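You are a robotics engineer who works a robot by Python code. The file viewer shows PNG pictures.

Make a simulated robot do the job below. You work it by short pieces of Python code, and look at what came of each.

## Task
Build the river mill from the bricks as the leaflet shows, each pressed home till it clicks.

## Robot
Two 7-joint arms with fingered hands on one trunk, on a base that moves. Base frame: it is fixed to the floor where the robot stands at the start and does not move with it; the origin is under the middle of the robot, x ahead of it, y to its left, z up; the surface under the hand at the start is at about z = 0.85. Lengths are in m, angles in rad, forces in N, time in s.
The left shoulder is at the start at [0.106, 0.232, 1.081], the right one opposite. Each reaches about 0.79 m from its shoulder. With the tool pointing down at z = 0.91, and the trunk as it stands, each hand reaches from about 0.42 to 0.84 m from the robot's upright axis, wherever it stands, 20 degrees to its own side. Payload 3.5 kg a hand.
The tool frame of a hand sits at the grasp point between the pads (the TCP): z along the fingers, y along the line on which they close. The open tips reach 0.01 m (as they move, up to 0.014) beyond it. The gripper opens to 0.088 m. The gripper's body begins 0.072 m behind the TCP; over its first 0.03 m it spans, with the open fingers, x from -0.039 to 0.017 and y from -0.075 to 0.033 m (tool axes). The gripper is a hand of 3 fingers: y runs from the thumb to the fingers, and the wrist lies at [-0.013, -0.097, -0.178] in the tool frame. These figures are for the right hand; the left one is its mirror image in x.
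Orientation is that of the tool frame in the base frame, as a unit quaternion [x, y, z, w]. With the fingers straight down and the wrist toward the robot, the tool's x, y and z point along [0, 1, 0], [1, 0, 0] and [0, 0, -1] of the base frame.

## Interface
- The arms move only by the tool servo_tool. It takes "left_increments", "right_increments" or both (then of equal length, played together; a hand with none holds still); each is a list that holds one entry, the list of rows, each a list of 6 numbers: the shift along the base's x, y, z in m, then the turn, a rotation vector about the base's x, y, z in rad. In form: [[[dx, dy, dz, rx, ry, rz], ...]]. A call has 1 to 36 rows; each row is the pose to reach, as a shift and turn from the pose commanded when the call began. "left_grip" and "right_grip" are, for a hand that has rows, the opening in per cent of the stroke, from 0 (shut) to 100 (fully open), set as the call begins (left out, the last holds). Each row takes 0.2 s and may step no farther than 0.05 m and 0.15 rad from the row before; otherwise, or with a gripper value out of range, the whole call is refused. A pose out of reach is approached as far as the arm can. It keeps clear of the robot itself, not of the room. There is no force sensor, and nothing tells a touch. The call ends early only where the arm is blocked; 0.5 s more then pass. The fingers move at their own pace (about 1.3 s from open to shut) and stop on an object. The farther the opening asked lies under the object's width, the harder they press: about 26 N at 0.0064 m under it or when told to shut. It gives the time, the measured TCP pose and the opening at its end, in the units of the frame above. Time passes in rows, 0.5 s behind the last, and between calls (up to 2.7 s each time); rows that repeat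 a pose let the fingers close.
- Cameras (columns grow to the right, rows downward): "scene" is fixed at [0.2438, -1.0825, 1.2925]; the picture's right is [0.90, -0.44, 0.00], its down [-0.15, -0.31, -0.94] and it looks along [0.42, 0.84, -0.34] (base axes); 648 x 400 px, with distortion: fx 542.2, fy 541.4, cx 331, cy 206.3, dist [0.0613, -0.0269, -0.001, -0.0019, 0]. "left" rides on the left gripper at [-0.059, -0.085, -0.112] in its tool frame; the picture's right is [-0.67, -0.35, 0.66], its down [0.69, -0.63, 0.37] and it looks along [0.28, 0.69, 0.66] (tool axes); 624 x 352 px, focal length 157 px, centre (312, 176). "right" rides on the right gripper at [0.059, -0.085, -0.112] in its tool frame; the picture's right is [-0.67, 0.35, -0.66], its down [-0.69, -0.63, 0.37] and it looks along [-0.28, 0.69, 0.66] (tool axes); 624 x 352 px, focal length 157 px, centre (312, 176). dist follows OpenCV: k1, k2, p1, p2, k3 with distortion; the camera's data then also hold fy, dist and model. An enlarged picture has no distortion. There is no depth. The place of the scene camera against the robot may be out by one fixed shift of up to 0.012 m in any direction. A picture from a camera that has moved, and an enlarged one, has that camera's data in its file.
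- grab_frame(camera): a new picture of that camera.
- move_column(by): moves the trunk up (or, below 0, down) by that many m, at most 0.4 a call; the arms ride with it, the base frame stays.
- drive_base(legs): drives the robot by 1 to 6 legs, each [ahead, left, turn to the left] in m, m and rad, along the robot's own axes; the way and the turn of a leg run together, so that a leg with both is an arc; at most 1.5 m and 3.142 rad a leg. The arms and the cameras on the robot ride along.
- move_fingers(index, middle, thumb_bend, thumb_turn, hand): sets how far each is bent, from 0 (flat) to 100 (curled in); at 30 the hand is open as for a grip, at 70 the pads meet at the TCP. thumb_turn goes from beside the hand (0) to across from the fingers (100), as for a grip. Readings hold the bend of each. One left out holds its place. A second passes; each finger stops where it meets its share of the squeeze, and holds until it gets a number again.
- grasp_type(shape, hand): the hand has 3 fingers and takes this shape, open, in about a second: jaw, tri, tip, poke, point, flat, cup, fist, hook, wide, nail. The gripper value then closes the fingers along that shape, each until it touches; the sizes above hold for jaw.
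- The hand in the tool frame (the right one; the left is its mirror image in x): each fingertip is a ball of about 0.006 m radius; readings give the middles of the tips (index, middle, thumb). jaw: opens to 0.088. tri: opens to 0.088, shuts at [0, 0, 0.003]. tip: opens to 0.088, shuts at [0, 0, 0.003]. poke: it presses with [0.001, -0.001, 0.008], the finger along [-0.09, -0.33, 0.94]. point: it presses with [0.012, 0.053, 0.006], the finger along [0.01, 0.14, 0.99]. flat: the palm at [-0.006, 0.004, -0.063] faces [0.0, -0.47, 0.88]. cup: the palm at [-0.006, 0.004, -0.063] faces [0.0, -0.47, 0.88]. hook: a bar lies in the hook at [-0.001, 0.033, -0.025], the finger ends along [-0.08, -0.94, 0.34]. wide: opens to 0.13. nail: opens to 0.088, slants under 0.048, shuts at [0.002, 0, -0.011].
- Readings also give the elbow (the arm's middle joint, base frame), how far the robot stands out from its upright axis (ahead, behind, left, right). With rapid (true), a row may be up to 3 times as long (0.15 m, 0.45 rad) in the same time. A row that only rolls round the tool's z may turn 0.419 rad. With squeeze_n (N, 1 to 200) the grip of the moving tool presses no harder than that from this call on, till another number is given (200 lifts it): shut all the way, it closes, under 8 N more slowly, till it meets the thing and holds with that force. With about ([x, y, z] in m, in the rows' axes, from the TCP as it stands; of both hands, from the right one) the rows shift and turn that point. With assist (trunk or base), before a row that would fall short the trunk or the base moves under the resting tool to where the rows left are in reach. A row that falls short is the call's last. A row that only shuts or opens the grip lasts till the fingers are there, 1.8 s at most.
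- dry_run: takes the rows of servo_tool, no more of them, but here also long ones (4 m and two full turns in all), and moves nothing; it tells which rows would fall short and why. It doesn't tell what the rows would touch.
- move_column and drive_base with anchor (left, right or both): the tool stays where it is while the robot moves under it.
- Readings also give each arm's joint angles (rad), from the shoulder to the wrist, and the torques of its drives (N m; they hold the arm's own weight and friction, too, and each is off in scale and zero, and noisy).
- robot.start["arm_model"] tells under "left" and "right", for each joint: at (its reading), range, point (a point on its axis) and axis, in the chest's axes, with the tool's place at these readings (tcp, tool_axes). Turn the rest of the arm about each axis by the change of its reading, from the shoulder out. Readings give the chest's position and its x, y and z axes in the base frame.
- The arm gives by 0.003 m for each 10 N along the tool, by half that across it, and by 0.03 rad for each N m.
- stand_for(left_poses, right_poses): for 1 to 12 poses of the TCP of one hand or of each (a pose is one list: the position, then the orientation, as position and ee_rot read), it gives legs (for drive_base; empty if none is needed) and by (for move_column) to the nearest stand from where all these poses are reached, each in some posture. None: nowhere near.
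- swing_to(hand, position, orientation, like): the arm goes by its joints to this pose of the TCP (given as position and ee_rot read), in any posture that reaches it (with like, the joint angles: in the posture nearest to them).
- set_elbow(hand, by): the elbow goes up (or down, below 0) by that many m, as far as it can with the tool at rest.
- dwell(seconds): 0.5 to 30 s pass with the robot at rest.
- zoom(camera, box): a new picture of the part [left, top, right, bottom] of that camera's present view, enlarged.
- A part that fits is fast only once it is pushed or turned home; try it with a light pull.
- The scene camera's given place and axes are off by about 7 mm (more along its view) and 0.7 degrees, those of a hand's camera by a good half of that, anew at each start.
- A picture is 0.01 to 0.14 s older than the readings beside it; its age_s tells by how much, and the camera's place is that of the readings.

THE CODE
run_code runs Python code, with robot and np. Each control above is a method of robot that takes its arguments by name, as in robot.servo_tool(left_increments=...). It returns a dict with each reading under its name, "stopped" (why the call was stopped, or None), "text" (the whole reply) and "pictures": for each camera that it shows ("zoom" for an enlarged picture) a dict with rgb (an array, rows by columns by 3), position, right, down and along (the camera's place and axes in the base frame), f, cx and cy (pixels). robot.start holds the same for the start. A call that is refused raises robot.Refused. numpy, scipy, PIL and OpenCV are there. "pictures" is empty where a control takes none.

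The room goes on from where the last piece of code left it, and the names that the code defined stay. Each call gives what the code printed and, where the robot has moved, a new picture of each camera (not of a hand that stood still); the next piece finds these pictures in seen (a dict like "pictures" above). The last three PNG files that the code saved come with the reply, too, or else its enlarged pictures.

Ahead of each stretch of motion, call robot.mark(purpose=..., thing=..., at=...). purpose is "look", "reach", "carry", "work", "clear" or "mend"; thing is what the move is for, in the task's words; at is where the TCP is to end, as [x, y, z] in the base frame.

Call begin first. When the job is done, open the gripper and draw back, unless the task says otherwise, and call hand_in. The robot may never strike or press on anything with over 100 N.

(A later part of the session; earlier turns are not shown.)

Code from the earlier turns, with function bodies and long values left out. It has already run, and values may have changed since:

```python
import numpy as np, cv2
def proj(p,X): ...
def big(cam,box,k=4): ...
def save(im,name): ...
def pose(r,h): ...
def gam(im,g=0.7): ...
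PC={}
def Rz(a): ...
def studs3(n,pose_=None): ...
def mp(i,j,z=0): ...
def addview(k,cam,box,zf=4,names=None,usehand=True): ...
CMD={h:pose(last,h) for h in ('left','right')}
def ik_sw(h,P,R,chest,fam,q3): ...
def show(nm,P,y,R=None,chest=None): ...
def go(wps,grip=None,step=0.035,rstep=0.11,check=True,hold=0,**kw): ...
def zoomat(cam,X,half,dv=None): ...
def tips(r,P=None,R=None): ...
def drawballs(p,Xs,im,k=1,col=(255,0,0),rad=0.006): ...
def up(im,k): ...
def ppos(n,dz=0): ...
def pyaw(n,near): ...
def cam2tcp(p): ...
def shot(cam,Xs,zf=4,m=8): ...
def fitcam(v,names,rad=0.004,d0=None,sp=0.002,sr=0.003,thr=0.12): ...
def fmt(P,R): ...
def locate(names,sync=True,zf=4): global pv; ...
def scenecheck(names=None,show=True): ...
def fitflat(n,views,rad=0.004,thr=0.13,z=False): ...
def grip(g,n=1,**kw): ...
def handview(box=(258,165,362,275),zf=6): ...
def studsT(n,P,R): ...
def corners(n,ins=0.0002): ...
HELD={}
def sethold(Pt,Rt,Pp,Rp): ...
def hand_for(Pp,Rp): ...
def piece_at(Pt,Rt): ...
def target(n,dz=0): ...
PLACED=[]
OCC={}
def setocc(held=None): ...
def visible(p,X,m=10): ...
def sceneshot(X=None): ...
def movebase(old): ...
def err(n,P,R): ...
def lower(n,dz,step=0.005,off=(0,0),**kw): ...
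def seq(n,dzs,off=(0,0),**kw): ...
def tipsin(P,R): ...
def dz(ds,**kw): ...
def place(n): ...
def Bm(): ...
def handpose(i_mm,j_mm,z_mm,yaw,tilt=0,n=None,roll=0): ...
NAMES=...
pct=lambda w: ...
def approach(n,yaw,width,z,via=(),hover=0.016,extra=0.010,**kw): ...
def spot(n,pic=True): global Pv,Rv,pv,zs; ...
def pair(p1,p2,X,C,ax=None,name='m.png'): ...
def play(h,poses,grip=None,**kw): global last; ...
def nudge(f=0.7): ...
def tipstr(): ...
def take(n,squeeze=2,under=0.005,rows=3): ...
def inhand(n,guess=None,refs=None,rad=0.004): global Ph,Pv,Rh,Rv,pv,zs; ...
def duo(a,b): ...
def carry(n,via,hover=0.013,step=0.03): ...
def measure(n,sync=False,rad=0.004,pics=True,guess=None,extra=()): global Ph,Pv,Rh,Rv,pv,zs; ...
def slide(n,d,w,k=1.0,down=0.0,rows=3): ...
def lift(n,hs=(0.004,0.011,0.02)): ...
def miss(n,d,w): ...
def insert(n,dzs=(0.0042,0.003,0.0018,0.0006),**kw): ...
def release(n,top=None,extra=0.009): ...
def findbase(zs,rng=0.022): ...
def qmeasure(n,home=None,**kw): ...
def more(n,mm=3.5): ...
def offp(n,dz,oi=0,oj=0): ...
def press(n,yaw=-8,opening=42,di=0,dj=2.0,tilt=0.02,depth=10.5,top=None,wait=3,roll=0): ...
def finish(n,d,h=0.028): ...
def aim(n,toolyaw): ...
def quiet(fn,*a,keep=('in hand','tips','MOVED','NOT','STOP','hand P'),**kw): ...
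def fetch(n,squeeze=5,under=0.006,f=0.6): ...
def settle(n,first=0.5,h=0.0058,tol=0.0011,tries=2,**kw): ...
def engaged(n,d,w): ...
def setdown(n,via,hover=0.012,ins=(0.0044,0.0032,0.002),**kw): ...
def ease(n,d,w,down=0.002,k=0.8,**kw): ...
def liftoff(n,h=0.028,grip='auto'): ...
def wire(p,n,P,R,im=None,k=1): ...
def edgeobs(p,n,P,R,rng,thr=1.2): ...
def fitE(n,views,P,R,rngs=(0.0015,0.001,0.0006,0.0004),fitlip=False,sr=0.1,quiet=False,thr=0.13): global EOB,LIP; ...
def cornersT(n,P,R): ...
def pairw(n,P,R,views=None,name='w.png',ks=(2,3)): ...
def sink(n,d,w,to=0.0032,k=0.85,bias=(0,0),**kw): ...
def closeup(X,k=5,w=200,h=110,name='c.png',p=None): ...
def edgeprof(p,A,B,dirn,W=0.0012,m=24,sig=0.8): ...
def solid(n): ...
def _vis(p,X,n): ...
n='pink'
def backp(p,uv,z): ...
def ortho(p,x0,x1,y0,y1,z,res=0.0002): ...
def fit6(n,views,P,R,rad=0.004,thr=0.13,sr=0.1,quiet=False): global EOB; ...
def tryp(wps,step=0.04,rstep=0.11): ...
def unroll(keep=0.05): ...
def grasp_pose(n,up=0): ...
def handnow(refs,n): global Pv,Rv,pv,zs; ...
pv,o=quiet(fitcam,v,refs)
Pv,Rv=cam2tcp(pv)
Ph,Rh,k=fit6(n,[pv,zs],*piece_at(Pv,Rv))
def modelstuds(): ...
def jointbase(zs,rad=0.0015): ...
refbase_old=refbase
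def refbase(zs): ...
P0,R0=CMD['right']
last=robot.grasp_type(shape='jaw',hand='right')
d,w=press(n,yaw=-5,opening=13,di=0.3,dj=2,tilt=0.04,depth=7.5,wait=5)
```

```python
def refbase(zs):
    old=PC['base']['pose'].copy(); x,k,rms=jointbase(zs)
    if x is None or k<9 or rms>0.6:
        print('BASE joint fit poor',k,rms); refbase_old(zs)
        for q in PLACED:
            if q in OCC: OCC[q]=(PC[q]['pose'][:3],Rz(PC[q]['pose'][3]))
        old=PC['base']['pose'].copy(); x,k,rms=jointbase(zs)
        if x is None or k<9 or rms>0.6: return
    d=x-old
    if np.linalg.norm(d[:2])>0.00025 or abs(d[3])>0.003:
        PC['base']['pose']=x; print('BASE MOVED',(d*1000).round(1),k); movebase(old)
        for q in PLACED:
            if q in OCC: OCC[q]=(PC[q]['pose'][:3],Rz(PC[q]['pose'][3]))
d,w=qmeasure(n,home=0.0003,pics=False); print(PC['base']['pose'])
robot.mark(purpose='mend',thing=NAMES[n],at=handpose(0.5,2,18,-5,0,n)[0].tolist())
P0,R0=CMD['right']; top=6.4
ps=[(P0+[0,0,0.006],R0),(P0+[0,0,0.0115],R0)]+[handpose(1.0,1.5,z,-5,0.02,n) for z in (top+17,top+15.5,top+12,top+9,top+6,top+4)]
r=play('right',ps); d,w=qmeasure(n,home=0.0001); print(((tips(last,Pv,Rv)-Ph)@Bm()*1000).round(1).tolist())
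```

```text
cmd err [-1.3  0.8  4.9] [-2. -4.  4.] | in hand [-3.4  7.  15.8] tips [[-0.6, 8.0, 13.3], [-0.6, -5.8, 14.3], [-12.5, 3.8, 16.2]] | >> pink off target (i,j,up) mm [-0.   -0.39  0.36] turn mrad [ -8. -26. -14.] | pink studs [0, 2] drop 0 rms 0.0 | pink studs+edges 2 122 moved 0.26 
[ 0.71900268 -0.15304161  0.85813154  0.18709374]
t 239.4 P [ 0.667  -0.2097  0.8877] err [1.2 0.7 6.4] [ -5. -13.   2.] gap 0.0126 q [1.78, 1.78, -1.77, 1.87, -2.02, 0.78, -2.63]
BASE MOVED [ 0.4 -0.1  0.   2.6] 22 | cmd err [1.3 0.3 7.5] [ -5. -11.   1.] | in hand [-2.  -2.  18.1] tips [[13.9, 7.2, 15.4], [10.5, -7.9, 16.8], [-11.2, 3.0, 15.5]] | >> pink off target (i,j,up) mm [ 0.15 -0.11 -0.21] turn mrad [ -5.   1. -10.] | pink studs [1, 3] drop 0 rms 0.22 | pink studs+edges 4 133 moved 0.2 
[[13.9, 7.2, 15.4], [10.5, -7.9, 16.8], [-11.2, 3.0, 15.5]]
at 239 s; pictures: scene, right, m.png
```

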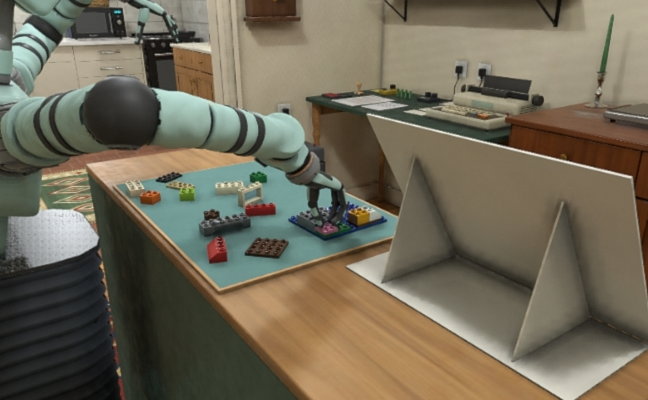

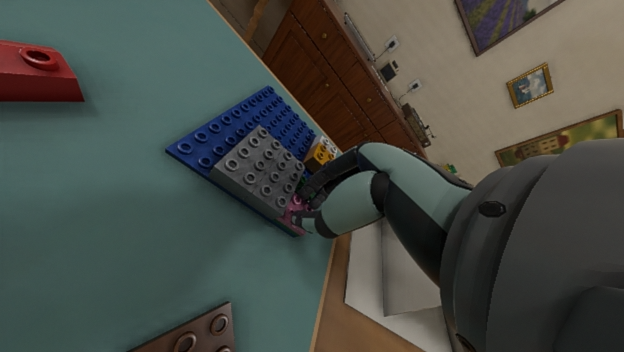

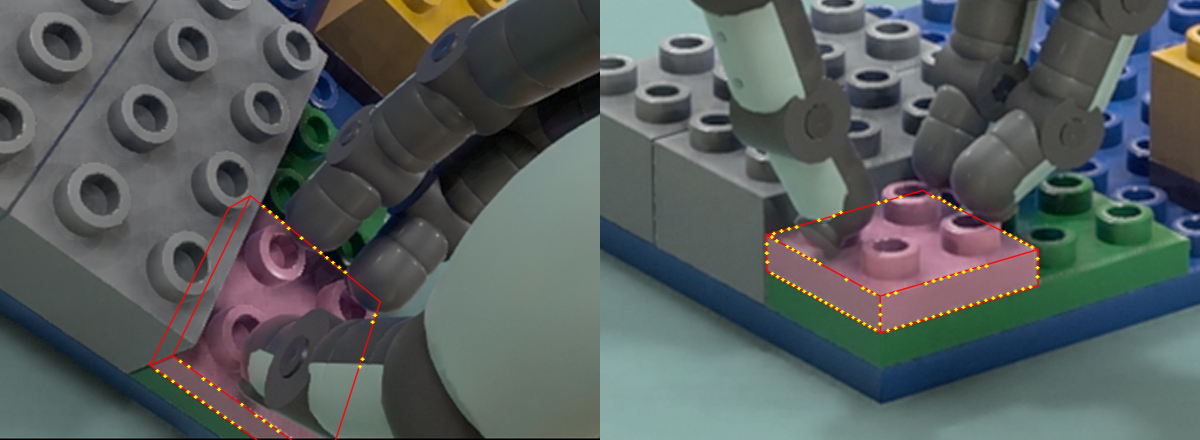

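```python
ok=liftoff(n,h=0.034,grip=None); pairw(n,Ph,Rh); print(PC['base']['pose'],PC['arch'],PC['round']['pose'])
```

```text
t 240.9 P [ 0.6668 -0.2074  0.9145] err [ 1.   3.  -0.8] [-5. -2.  2.] gap 0.0129 q [1.82, 1.8, -1.73, 1.88, -1.98, 0.87, -2.72]
cmd err [ 0.7  2.  -0.8] [-4. -2.  0.] | in hand [-3.6 -2.1 43.6] tips [[13.8, 7.0, 41.0], [13.0, -6.5, 39.8], [-11.4, 4.7, 41.0]] | >> pink off target (i,j,up) mm [ 0.12 -0.04 -0.07] turn mrad [-1. -4. -5.] | pink studs [3, 4] drop 0 rms 0.12 | pink studs+edges 7 154 moved 0.07 
pink HOME
[ 0.71945258 -0.15314486  0.85813154  0.18967758] {'nx': 6, 'ny': 2, 'h': 0.0192, 'kind': 'arch', 'studs': array([[-0.04 , -0.008],
       [-0.04 ,  0.008],
       [-0.024, -0.008],
       [-0.024,  0.008],
       [-0.008, -0.008],
       [-0.008,  0.008],
       [ 0.008, -0.008],
       [ 0.008,  0.008],
       [ 0.024, -0.008],
       [ 0.024,  0.008],
       [ 0.04 , -0.008],
       [ 0.04 ,  0.008]]), 'pose': array([ 0.50065769, -0.0898938 ,  0.85813149, -3.06210453])} [ 0.48749316 -0.04050159  0.85813149 -2.76399973]
at 241 s; pictures: scene, right, m.png, w.png
```

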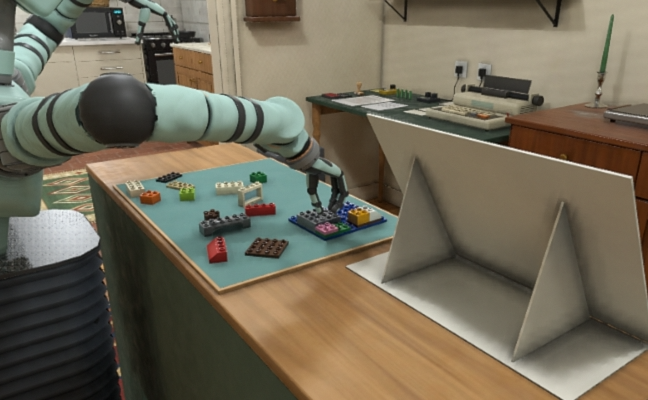

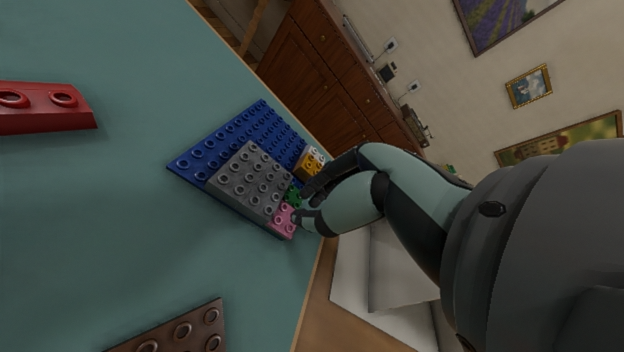

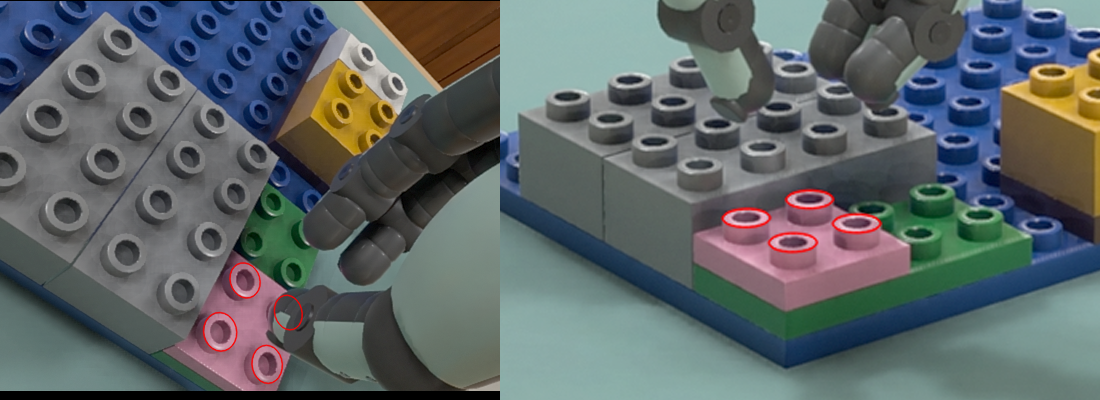

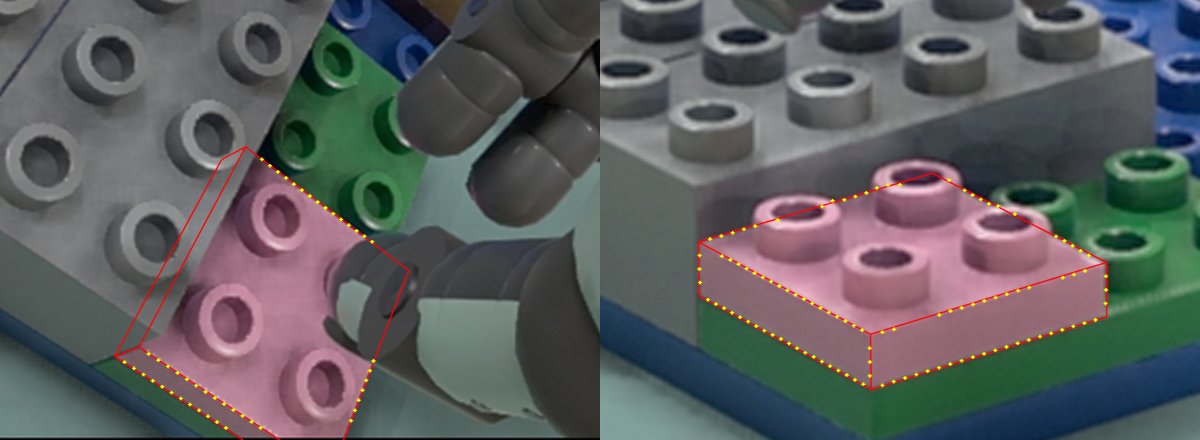

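```python
vr=big('right',[290,120,420,250],5); vl=big('left',[204,90,334,220],5)
print(vr['rgb'].shape,vl['rgb'].shape,last['right_bend'],last['right_fingertips'])
save(gam(vr['rgb'],0.55),'r.png'); save(gam(vl['rgb'],0.55),'l.png'); zs=sceneshot(Pv+[0,0,0.025]); save(cv2.resize(gam(zs['rgb'],0.6)[:,124:524],None,fx=2.2,fy=2.2,interpolation=cv2.INTER_CUBIC),'s.png')
```

```text
(646, 648, 3) (646, 648, 3) [65.0, 64.0, 64.0, 100.0] [[0.0044, 0.012, 0.0029], [-0.0091, 0.0123, 0.0041], [-0.0001, -0.0129, 0.0023]]
at 241 s; pictures: r.png, l.png, s.png
```

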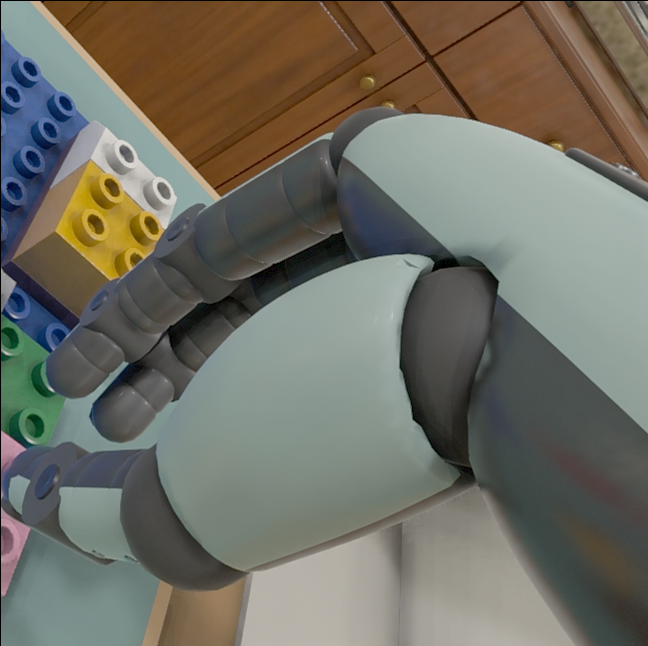

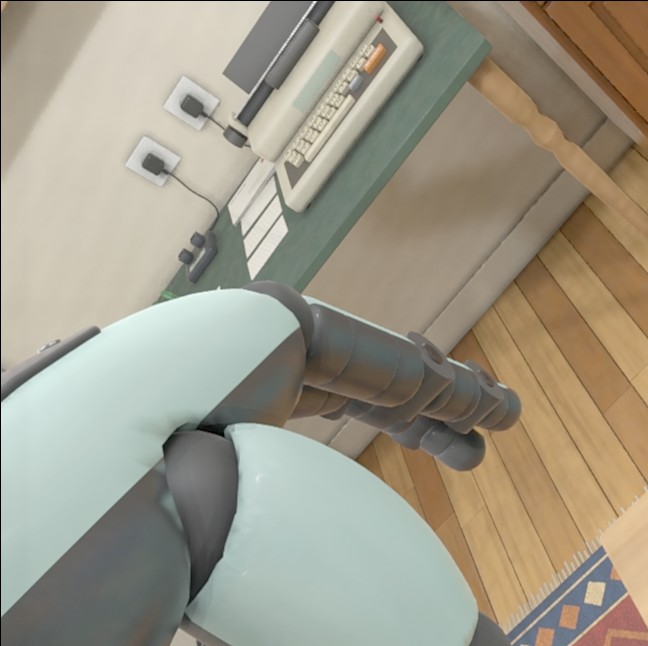

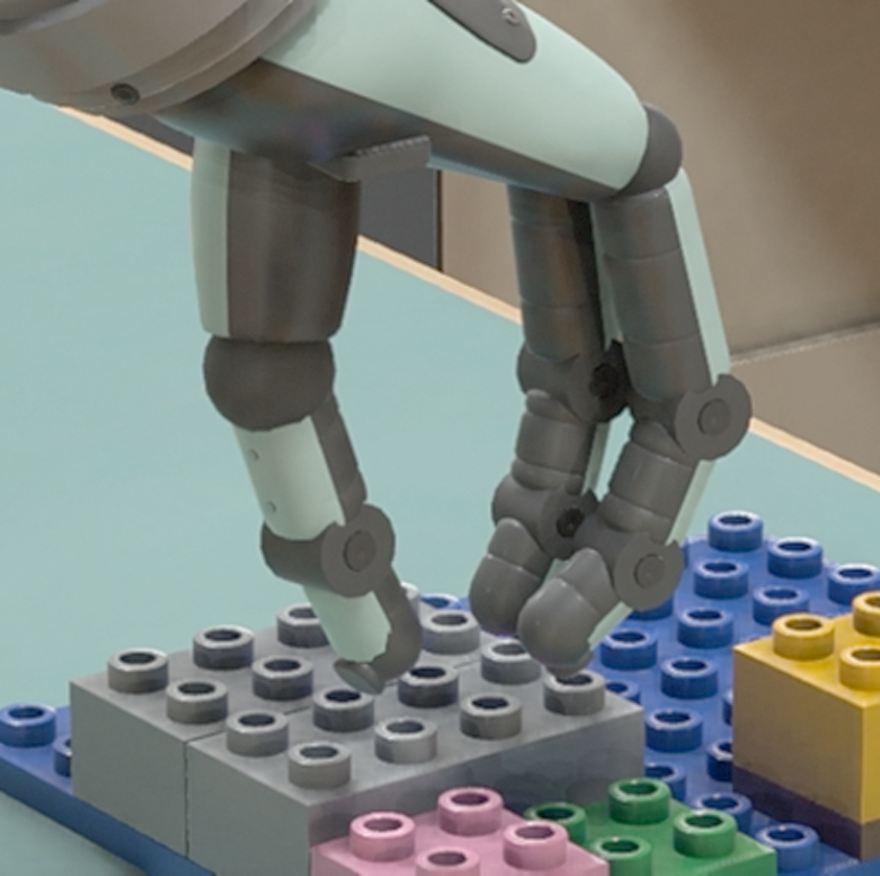

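```python
def ontool(p,uv,x,Pt,Rt):
    d=np.array(p['along'])+np.array(p['right'])*(uv[0]-p['cx'])/p['f']+np.array(p['down'])*(uv[1]-p['cy'])/p['f']
    o=(np.array(p['position'])-Pt)@Rt; d=d@Rt; return ((o+d*(x-o[0])/d[0])*1000).round(1)
for k in ('position','right','down','along'): vr[k]=pv[k]
for nm,uv,x in (('ball',(76,368),0.0044),('DIP',(99,299),0.0125),('PIP',(176,229),0.0145),('thumb IP',(47,481),0.008)): print('right',nm,ontool(vr,uv,x,Pv,Rv))
Pl,Rl=pose(last,'left')
for nm,uv,x in (('ball',(497,408),-0.005),('DIP',(486,379),-0.013),('PIP',(431,353),-0.015)): print('left open',nm,ontool(vl,uv,x,Pl,Rl))
for nm,uv,x in (('m ball',(557,630),-0.0091),('m DIP',(649,571),-0.0168),('m PIP',(713,415),-0.018),('i ball',(507,597),0.0044),('i DIP',(570,521),-0.002),('t ball',(382,645),0),('t IP',(359,551),-0.008)): print('scene',nm,ontool(zs,np.array(uv)/2.2+[124,0],x,Pv,Rv))
```

```text
right ball [ 4.4 14.2  3.8]
right DIP [12.5 20.5 -8.4]
right PIP [ 14.5  27.  -28.4]
right thumb IP [  8.  -20.9 -14.1]
left open ball [-5.  49.1  1.3]
left open DIP [-13.   40.8 -13.3]
left open PIP [-15.   32.8 -33.3]
scene m ball [-9.1 12.8  3.4]
scene m DIP [-16.8  24.   -5.8]
scene m PIP [-18.   34.7 -28.1]
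scene i ball [ 4.4 12.6  2.4]
scene i DIP [-2.  19.8 -9.9]
scene t ball [  0.  -11.6   3. ]
scene t IP [ -8.  -19.6 -15.9]
at 241 s; pictures: none, as the robot has not moved
```

```python
n='arch'
r=approach(n,-85,0.032,0.018,via=[(np.array([0.63,-0.18,0.94]),-20)],hover=0.02,extra=0.009,dx=0.0013,dy=0.0012)
if r and not r.get('bad'): spot(n)
```

```text
t 244.8 P [ 0.5027 -0.0909  0.8956] err [ 0.7  0.1 -0.5] [6. 2. 9.] gap 0.0391 q [1.97, 1.33, -1.72, 2.32, -2.45, 2.37, -1.07]
right fit {'brown44': 16, 'round': 2, 'redA': 1, 'arch': 7} drop 5 rms 0.34 d [-0.9 -0.1  0.2 -1.   3.9 -2.6]
arch studs [7, 9] drop 0 rms 0.31 pose [500.6 -89.8 858.1] -175.54
hand P [502.  -89.5 895.6] yaw -85.07 tilt mrad [5.3 6.5] | cmd err [-0.1  1.5 -0.5] [5. 7. 7.]
tips vs piece (tool x,y,-up) [[5.3, 25.1, -34.6], [-8.0, 26.0, -33.0], [0.8, -27.6, -35.7]]
at 245 s; pictures: scene, right, m.png
```

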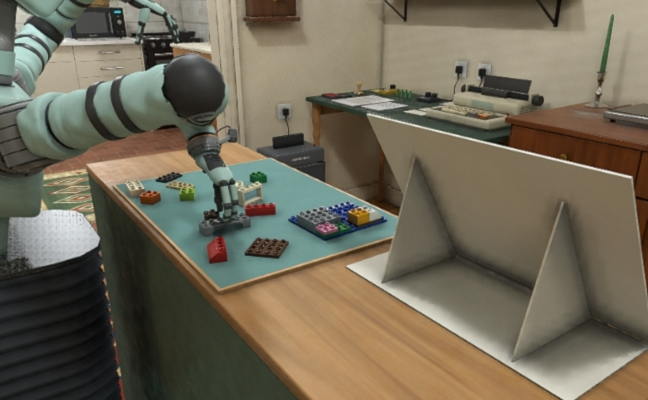

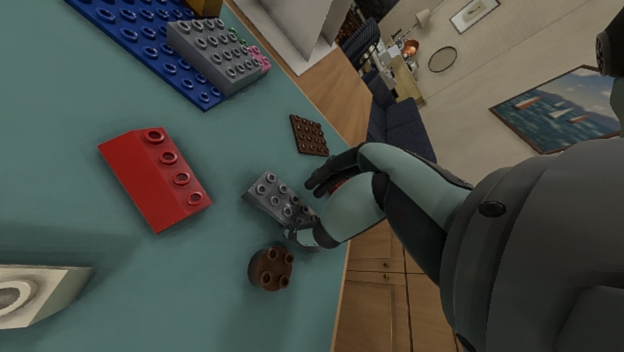

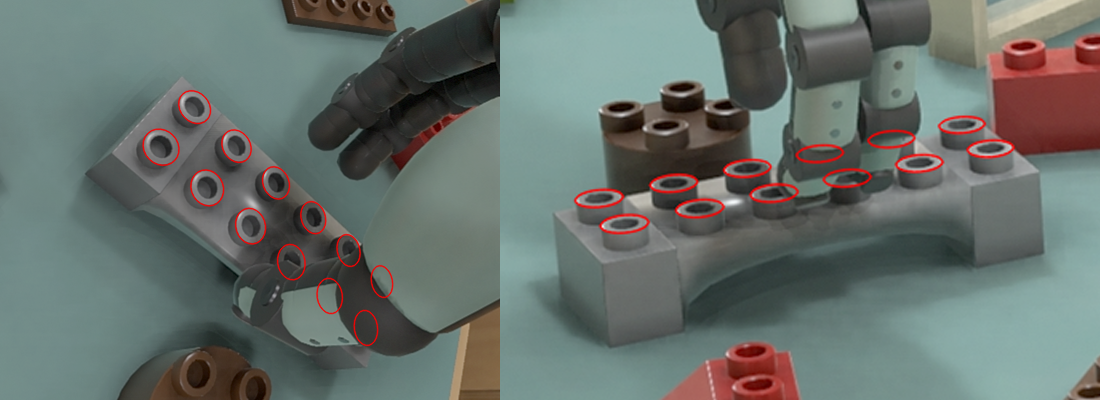

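```python
nudge(0.6); r=go([grasp_pose(n,0)],step=0.008,rstep=0.04)
handnow(['brown44','round','redA','greyA','greyB'],n); pair(pv,zs,studs3(n),ppos(n,0.01))
```

```text
t 246.5 P [ 0.5032 -0.0916  0.876 ] err [ 1.2 -0.7 -0.1] [-4. -4.  4.] gap 0.0391 q [1.92, 1.31, -1.73, 2.31, -2.48, 2.34, -1.02]

cmd err [ 0.7  0.5 -0.4] tips vs piece [[6.2, 26.3, -14.8], [-7.1, 27.2, -13.2], [1.7, -26.4, -15.8]]
at 247 s; pictures: scene, right, m.png
```

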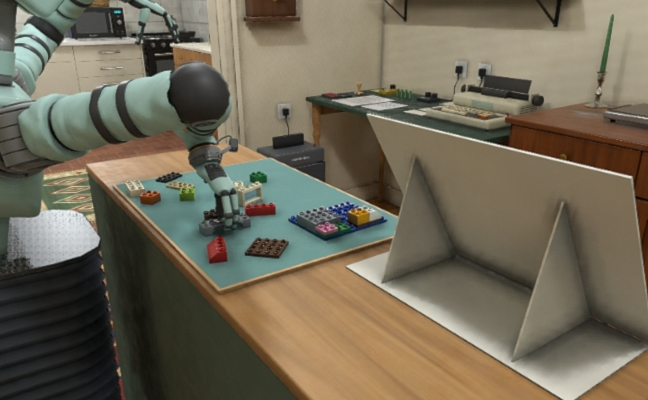

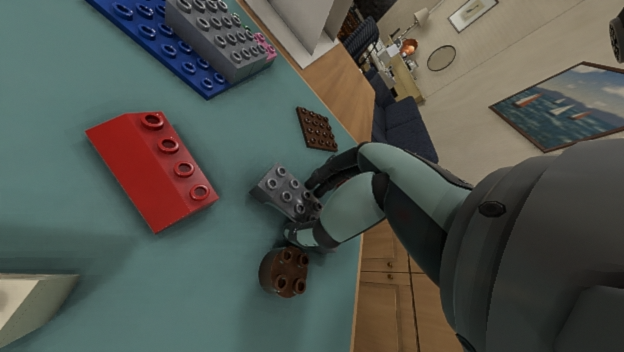

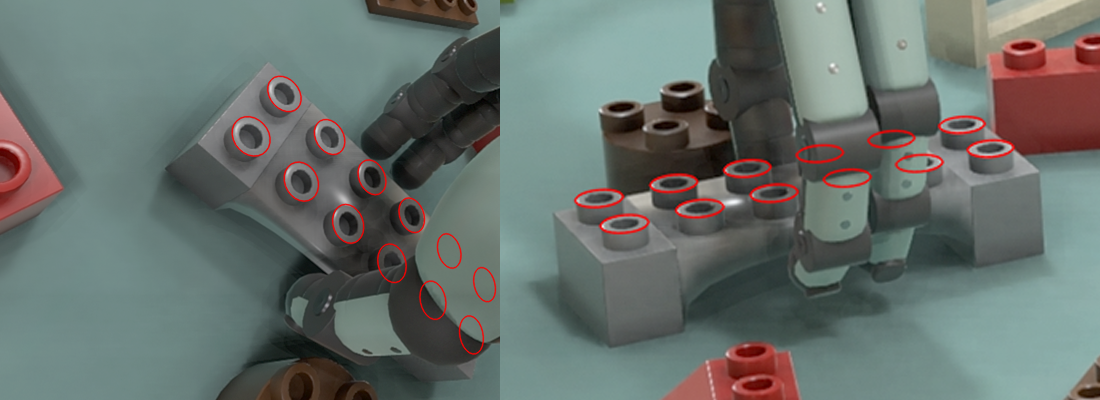

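```python
r=play('right',[CMD['right']]*3,pct(0.0265),squeeze_n=6); print(tipstr())
sethold(Pv,Rv,ppos(n),Rz(PC[n]['pose'][3])); aim(n,-90)
k=quiet(lift,n,keep=('in hand','NOT',n+' studs')); print(HELD['R'].round(3))
```

```text
t 247.7 P [ 0.5033 -0.0912  0.8763] err [ 1.3 -0.3  0.2] [-4. -4.  4.] gap 0.0307 q [1.92, 1.31, -1.73, 2.31, -2.48, 2.34, -1.02]
[[4.6, 20.5, 2.3], [-9.6, 21.0, 3.6], [-0.6, -19.9, 1.4]]
aim (7, 4, 0, 180) off 0.1
arch studs [7, 8] drop 0 rms 0.46 P [499.7 -92.3 878.6] yaw -175.89 up [  3. -16.] sd [0.  0.1 0.  3.3 1.1 1.5] | in hand [-2.3  0.9 17.5] tips in piece [[-7.0, 19.2, 15.6], [7.2, 19.9, 14.3], [-1.5, -21.1, 15.7]] cmd err [-0.1 -0.3  0. ]
[[-1.    -0.008  0.001]
 [-0.008  1.     0.018]
 [-0.001  0.018 -1.   ]]
at 249 s; pictures: scene, right, m.png
```

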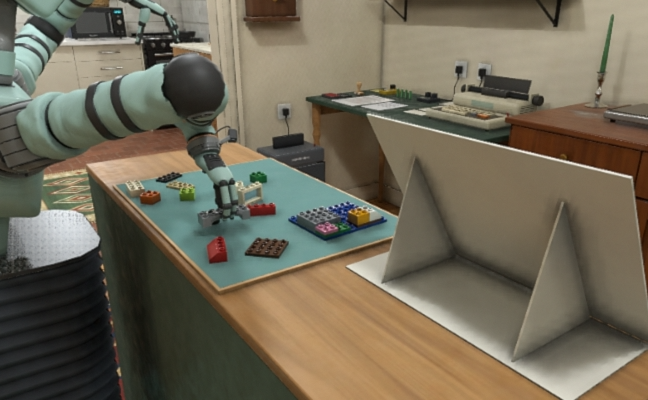

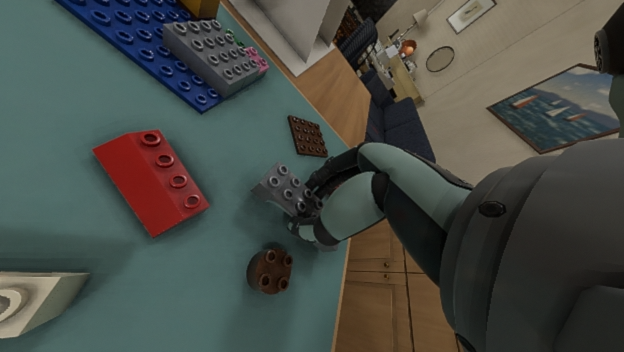

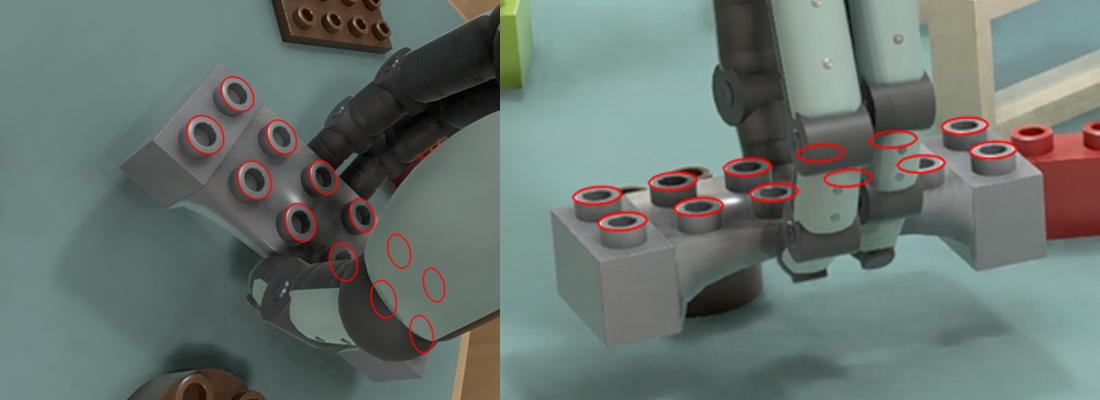

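```python
r=go([(np.array([0.52,-0.097,0.917]),-84.5),(np.array([0.70,-0.135,0.925]),-80),offp(n,0.034,0.005,0.004),offp(n,0.0115,0.005,0.003)],step=0.03,rstep=0.09)
if r and not r.get('bad'): d,w=qmeasure(n)
```

```text
t 251.5 P [ 0.7587 -0.1445  0.8942] err [ 1.5 -2.9  0.7] [-2.  0. -3.] gap 0.0306 q [1.9, 1.0, -1.8, 1.17, -2.42, 1.96, -1.72]
cmd err [ 1.1 -1.9  0.5] [-1. -1. -4.] | in hand [-2.2  0.6 17.1] tips [[6.8, -19.6, 15.2], [-7.4, -20.1, 13.9], [1.5, 20.8, 15.3]] | >> arch off target (i,j,up) mm [ 5.85  1.17 12.43] turn mrad [ 0.  5. -4.] | arch studs [7, 8] drop 0 rms 0.16
at 252 s; pictures: scene, right, m.png
```

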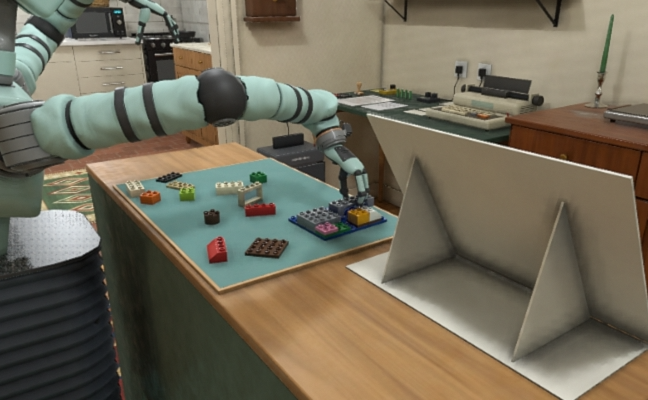

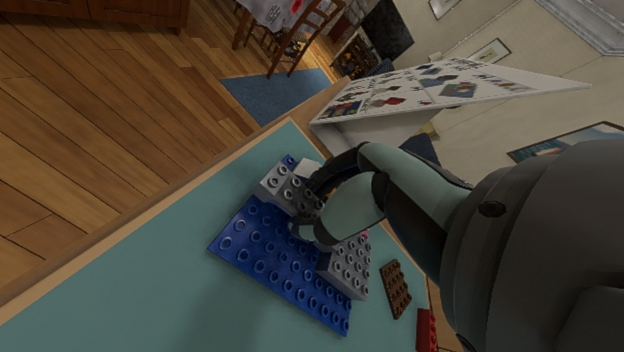

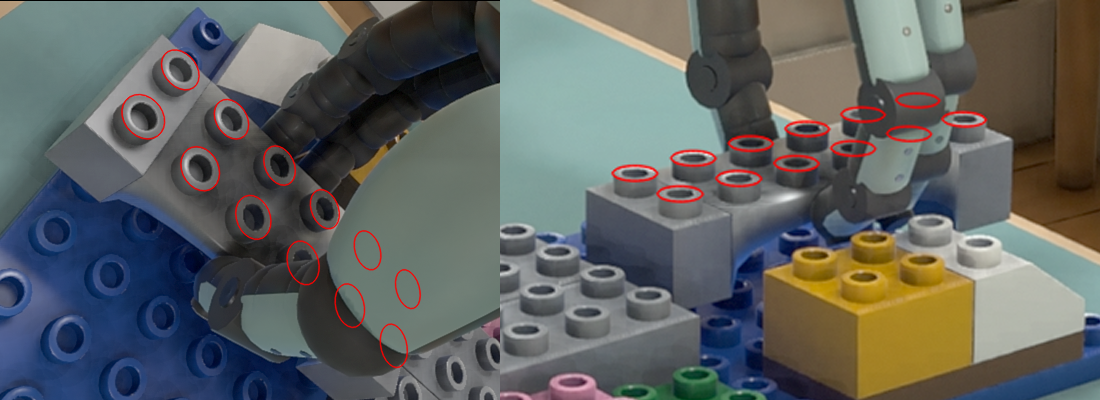

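```python
nudge(0.6); go([offp(n,0.008,0.0016,0),offp(n,0.0050,0.0009,-0.0002)],step=0.004,rstep=0.02,check=False); d,w=qmeasure(n)
```

```text
t 252.4 P [ 0.7548 -0.1435  0.8886] err [1.2 2.3 2. ] [-3.  2.  3.] gap 0.0306 q [1.89, 1.02, -1.8, 1.21, -2.43, 1.95, -1.7]
cmd err [0.4 2.5 2.4] [-3. -0.  0.] | in hand [-2.2  0.4 17.1] tips [[6.9, -19.8, 15.3], [-7.2, -19.3, 14.7], [1.4, 20.6, 15.2]] | >> arch off target (i,j,up) mm [1.66 2.37 7.33] turn mrad [-4.  3. -3.] | arch studs [7, 8] drop 0 rms 0.13
at 252 s; pictures: scene, right, m.png
```

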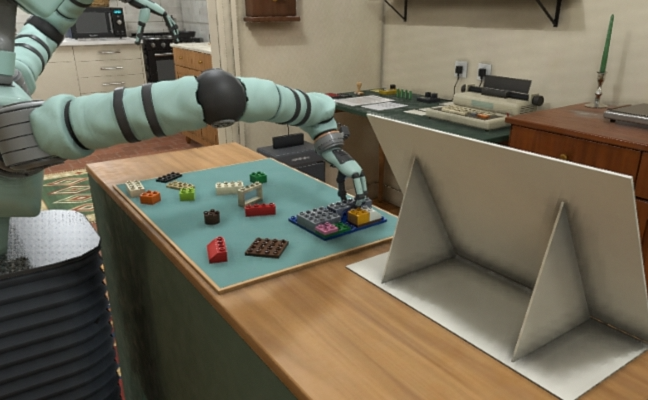

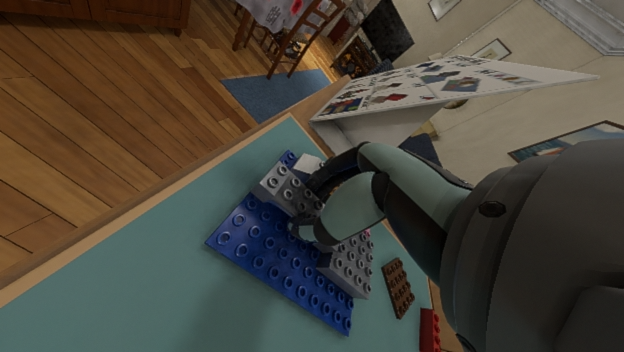

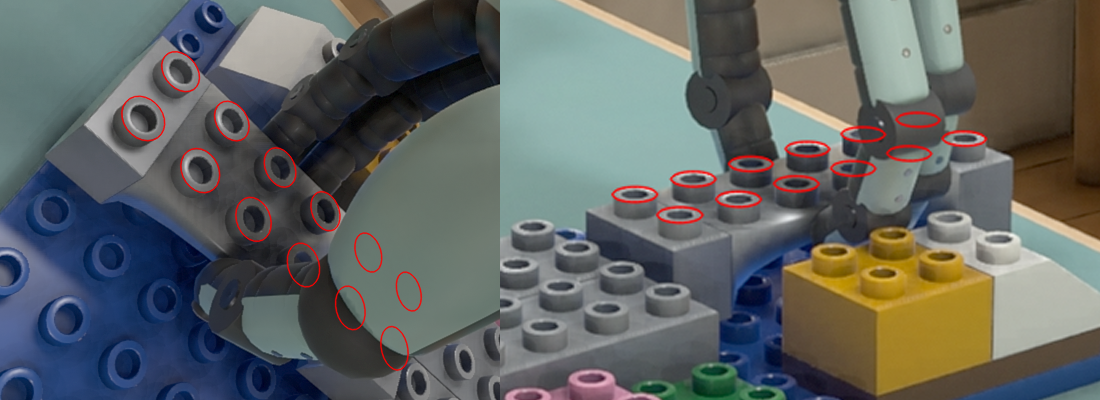

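```python
d,w=sink(n,d,w,to=0.0046,k=0.92)
```

```text
t 253.0 P [ 0.7531 -0.146   0.8885] err [0.5 2.2 4.6] [-7. -1.  3.] gap 0.0305 q [1.89, 1.03, -1.81, 1.22, -2.44, 1.94, -1.69]
cmd err [-0.   3.4  4.6] [-8. -2.  1.] | in hand [-2.4 -0.5 17. ] tips [[7.9, -19.3, 15.1], [-5.9, -18.7, 14.9], [1.6, 20.3, 15.0]] | >> arch off target (i,j,up) mm [-0.21  1.9   6.92] turn mrad [-22.  25. -13.] | arch studs [7, 8] drop 0 rms 0.18
at 253 s; pictures: scene, m.png
```

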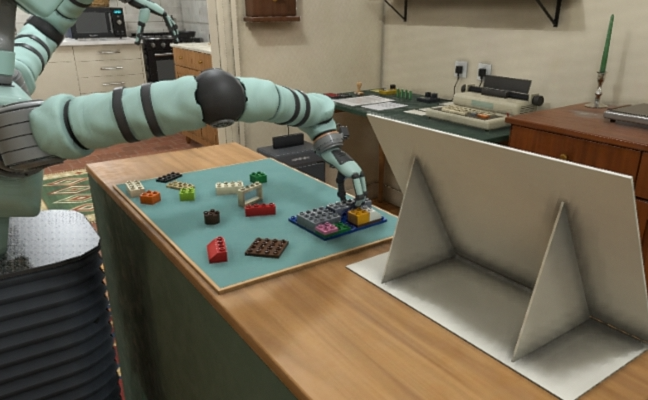

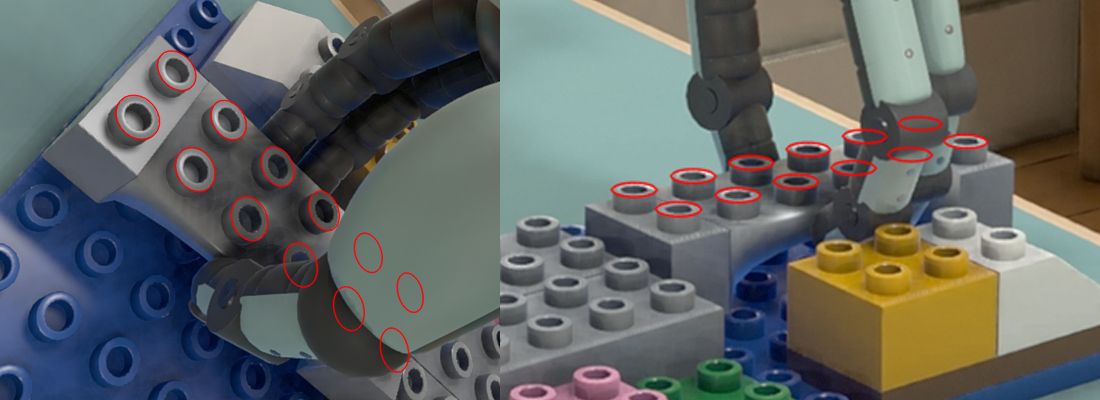

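```python
print(last['right_joint torques'],last['right_bend'],tipstr())
C=mp(6.6,2.3,0.028); p=sceneshot(C); uv0=proj(p,C)[0].astype(int); off=uv0-[100,70]
a=cv2.resize(gam(p['rgb'],0.6)[off[1]:off[1]+140,off[0]:off[0]+200],None,fx=5,fy=5,interpolation=cv2.INTER_CUBIC)
for X in tips(last,Pv,Rv): cv2.circle(a,tuple(((proj(p,X)[0]-off+0.5)*5).astype(int)),5,(255,0,0),-1)
save(a,'c.png'); pC,offC=p,off
vr=big('right',[285,140,365,220],6); save(cv2.resize(gam(vr['rgb'],0.5),None,fx=1.5,fy=1.5),'r.png')
```

```text
[8.38, 4.71, 1.48, -2.35, 0.33, 0.71, 0.0] [58.0, 59.0, 55.0, 100.0] [[5.4, 19.3, 2.5], [-8.4, 18.5, 2.5], [-0.4, -20.3, 1.4]]
at 253 s; pictures: c.png, r.png
```

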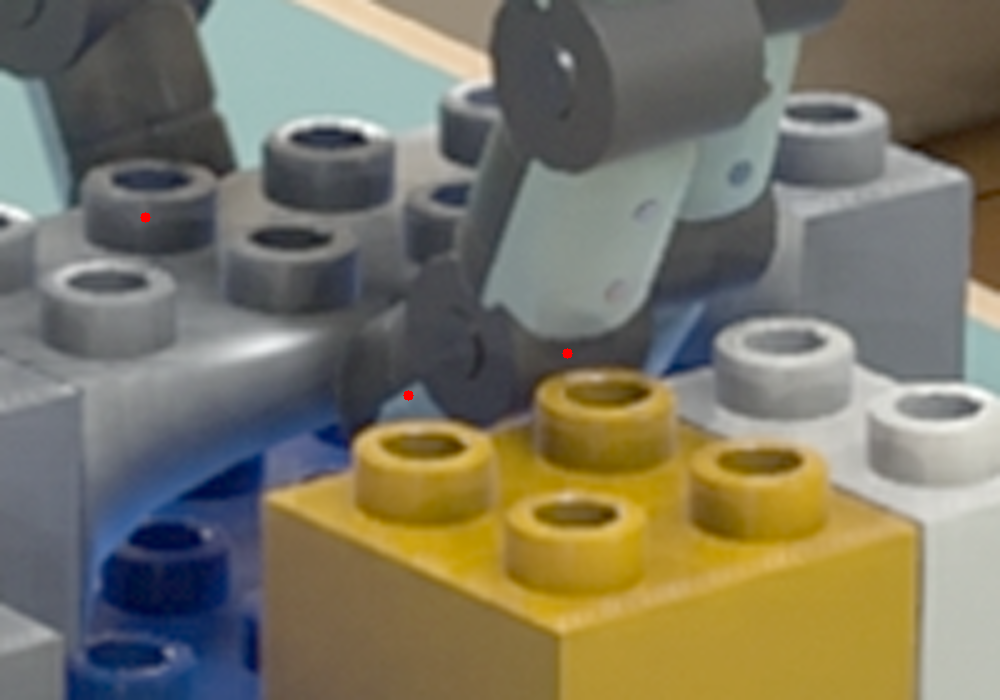

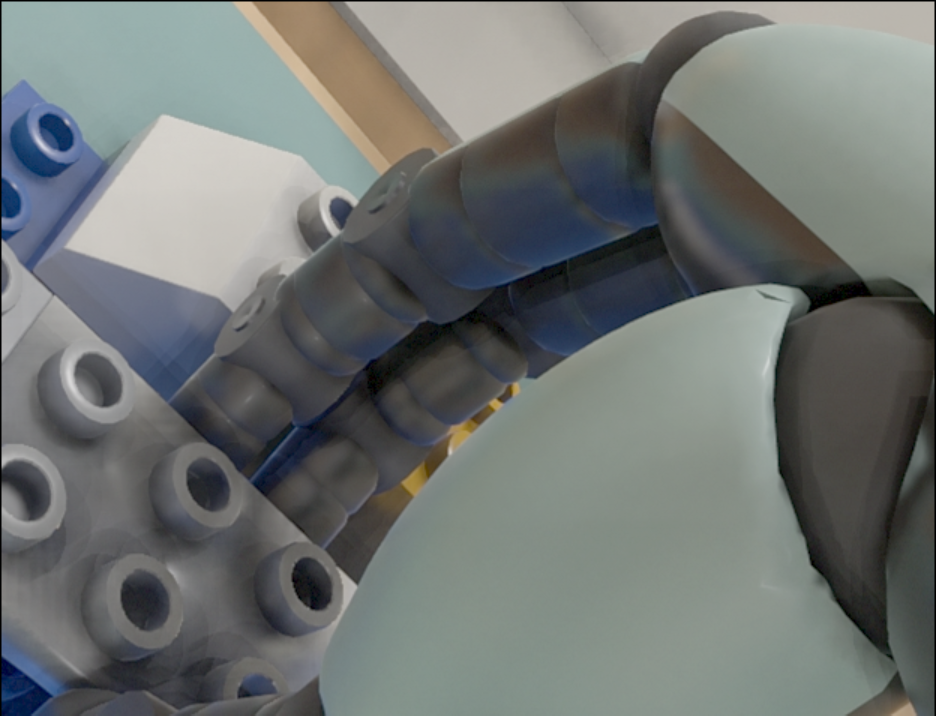

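```python
robot.mark(purpose='mend',thing=NAMES[n],at=offp(n,0.0055,0.0015,0.0125)[0].tolist())
nudge(0.15); P0,R0=CMD['right']
play('right',[(P0+[0,0.002,0.004],R0),offp(n,0.0075,0.0015,0.007),offp(n,0.0056,0.0015,0.0120)]); d,w=qmeasure(n); print(last['right_joint torques'],last['right_bend'],tipstr())
```

```text
t 254.0 P [ 0.7496 -0.136   0.8857] err [-2.4 -1.  -1.5] [ 4.  2. -3.] gap 0.0297 q [1.86, 1.04, -1.74, 1.27, -2.47, 1.95, -1.66]
BASE MOVED [-0.  -0.3  0.  -1.1] 33 | cmd err [-2.   0.1 -1.2] [ 4.  1. -4.] | in hand [-2.3  0.6 17.2] tips [[7.2, -19.1, 15.0], [-7.5, -19.4, 14.3], [3.2, 22.0, 15.3]] | >> arch off target (i,j,up) mm [-0.22 11.76  4.21] turn mrad [  7.  -2. -12.] | arch studs [7, 8] drop 0 rms 0.12
[14.35, 3.73, 5.06, -2.17, -0.28, -0.1, -0.06] [57.0, 57.0, 56.0, 100.0] [[5.0, 19.9, 2.5], [-9.7, 19.8, 2.7], [1.9, -21.3, 2.0]]
at 254 s; pictures: scene, right, m.png
```

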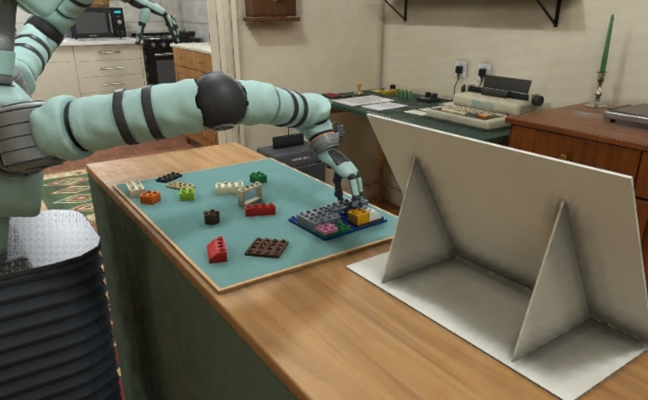

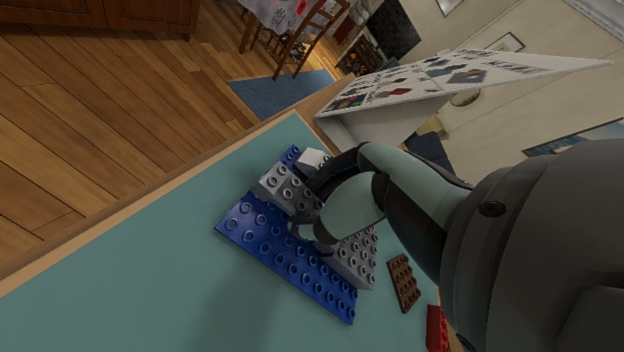

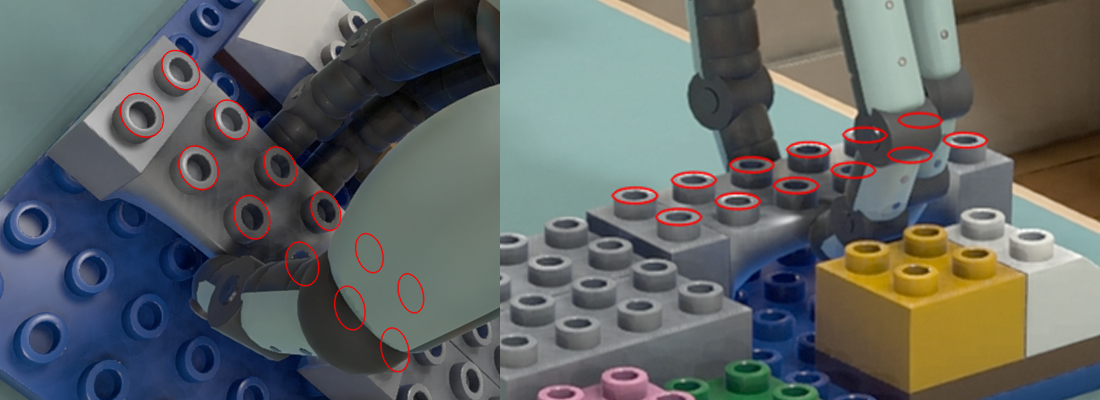

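```python
t0=np.array(last['right_fingertips'])
last=robot.move_fingers(index=47,middle=47,thumb_bend=69.5,hand='right'); print(last['right_bend'],tipstr(),last['right_finger_gap'],last['stopped'])
t1=np.array(last['right_fingertips']); HELD['p']=HELD['p']+[0,(t1[2,1]-t0[2,1]),0]
d,w=qmeasure(n)
```

```text
[48.0, 49.0, 59.0, 100.0] [[5.0, 30.0, 3.4], [-10.1, 29.0, 2.4], [-0.3, -19.0, 2.8]] 0.0344 None
BASE MOVED [  0.9  -2.    0.  -12.9] 34 | cmd err [-2.3  1.6 -1.1] [4. 1. 2.] | in hand [-1.9  7.9 17.3] tips [[7.3, -21.8, 14.2], [-7.9, -21.4, 14.7], [-0.0, 26.9, 14.5]] | >> arch off target (i,j,up) mm [-0.18  8.57  4.19] turn mrad [ -0.   0. -20.] | arch studs [8, 8] drop 0 rms 0.13
at 256 s; pictures: scene, right, m.png
```

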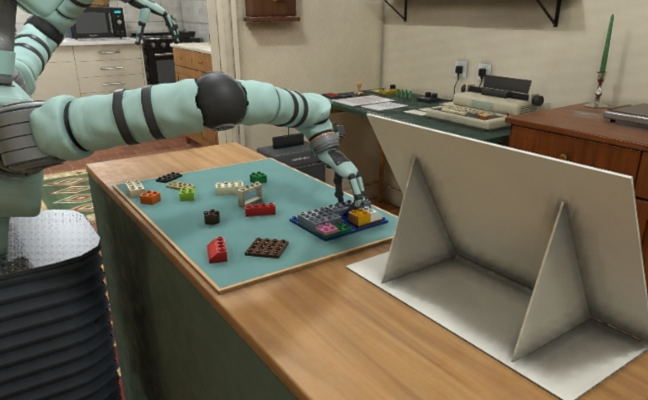

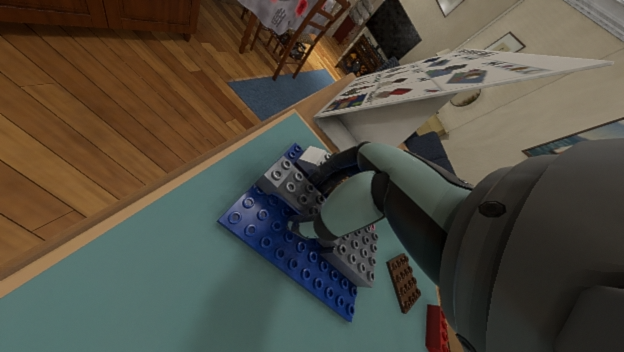

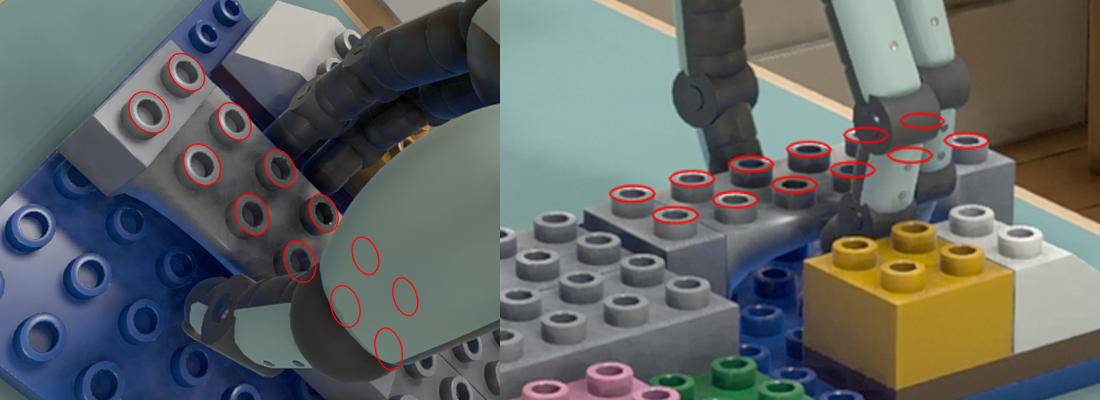

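```python
def knuck():
    global pC,offC
    C=mp(6.6,2.3,0.028); p=sceneshot(C); uv0=proj(p,C)[0].astype(int); off=uv0-[100,70]
    a=cv2.resize(gam(p['rgb'],0.55)[off[1]:off[1]+140,off[0]:off[0]+200],None,fx=5,fy=5,interpolation=cv2.INTER_CUBIC)
    for X in tips(last,Pv,Rv): cv2.circle(a,tuple(((proj(p,X)[0]-off+0.5)*5).astype(int)),5,(255,0,0),-1)
    save(a,'c.png'); pC,offC=p,off
knuck(); print(last['text'][:200],last['right_joint torques'])
```

```text
t: 255.3
left_position: [0.5037, 0.4604, 1.1808]
left_ee_rot: [0.656, 0.755, 0.001, 0.0]
left_finger_gap: 0.0877
left_shape: jaw
left_bend: [30.0, 30.0, 30.0, 97.0]
left_fingertips: [[-0.005, 0.0491,  [14.51, 3.86, 4.08, -2.48, -0.46, 0.0, -0.01]
at 256 s; pictures: c.png
```

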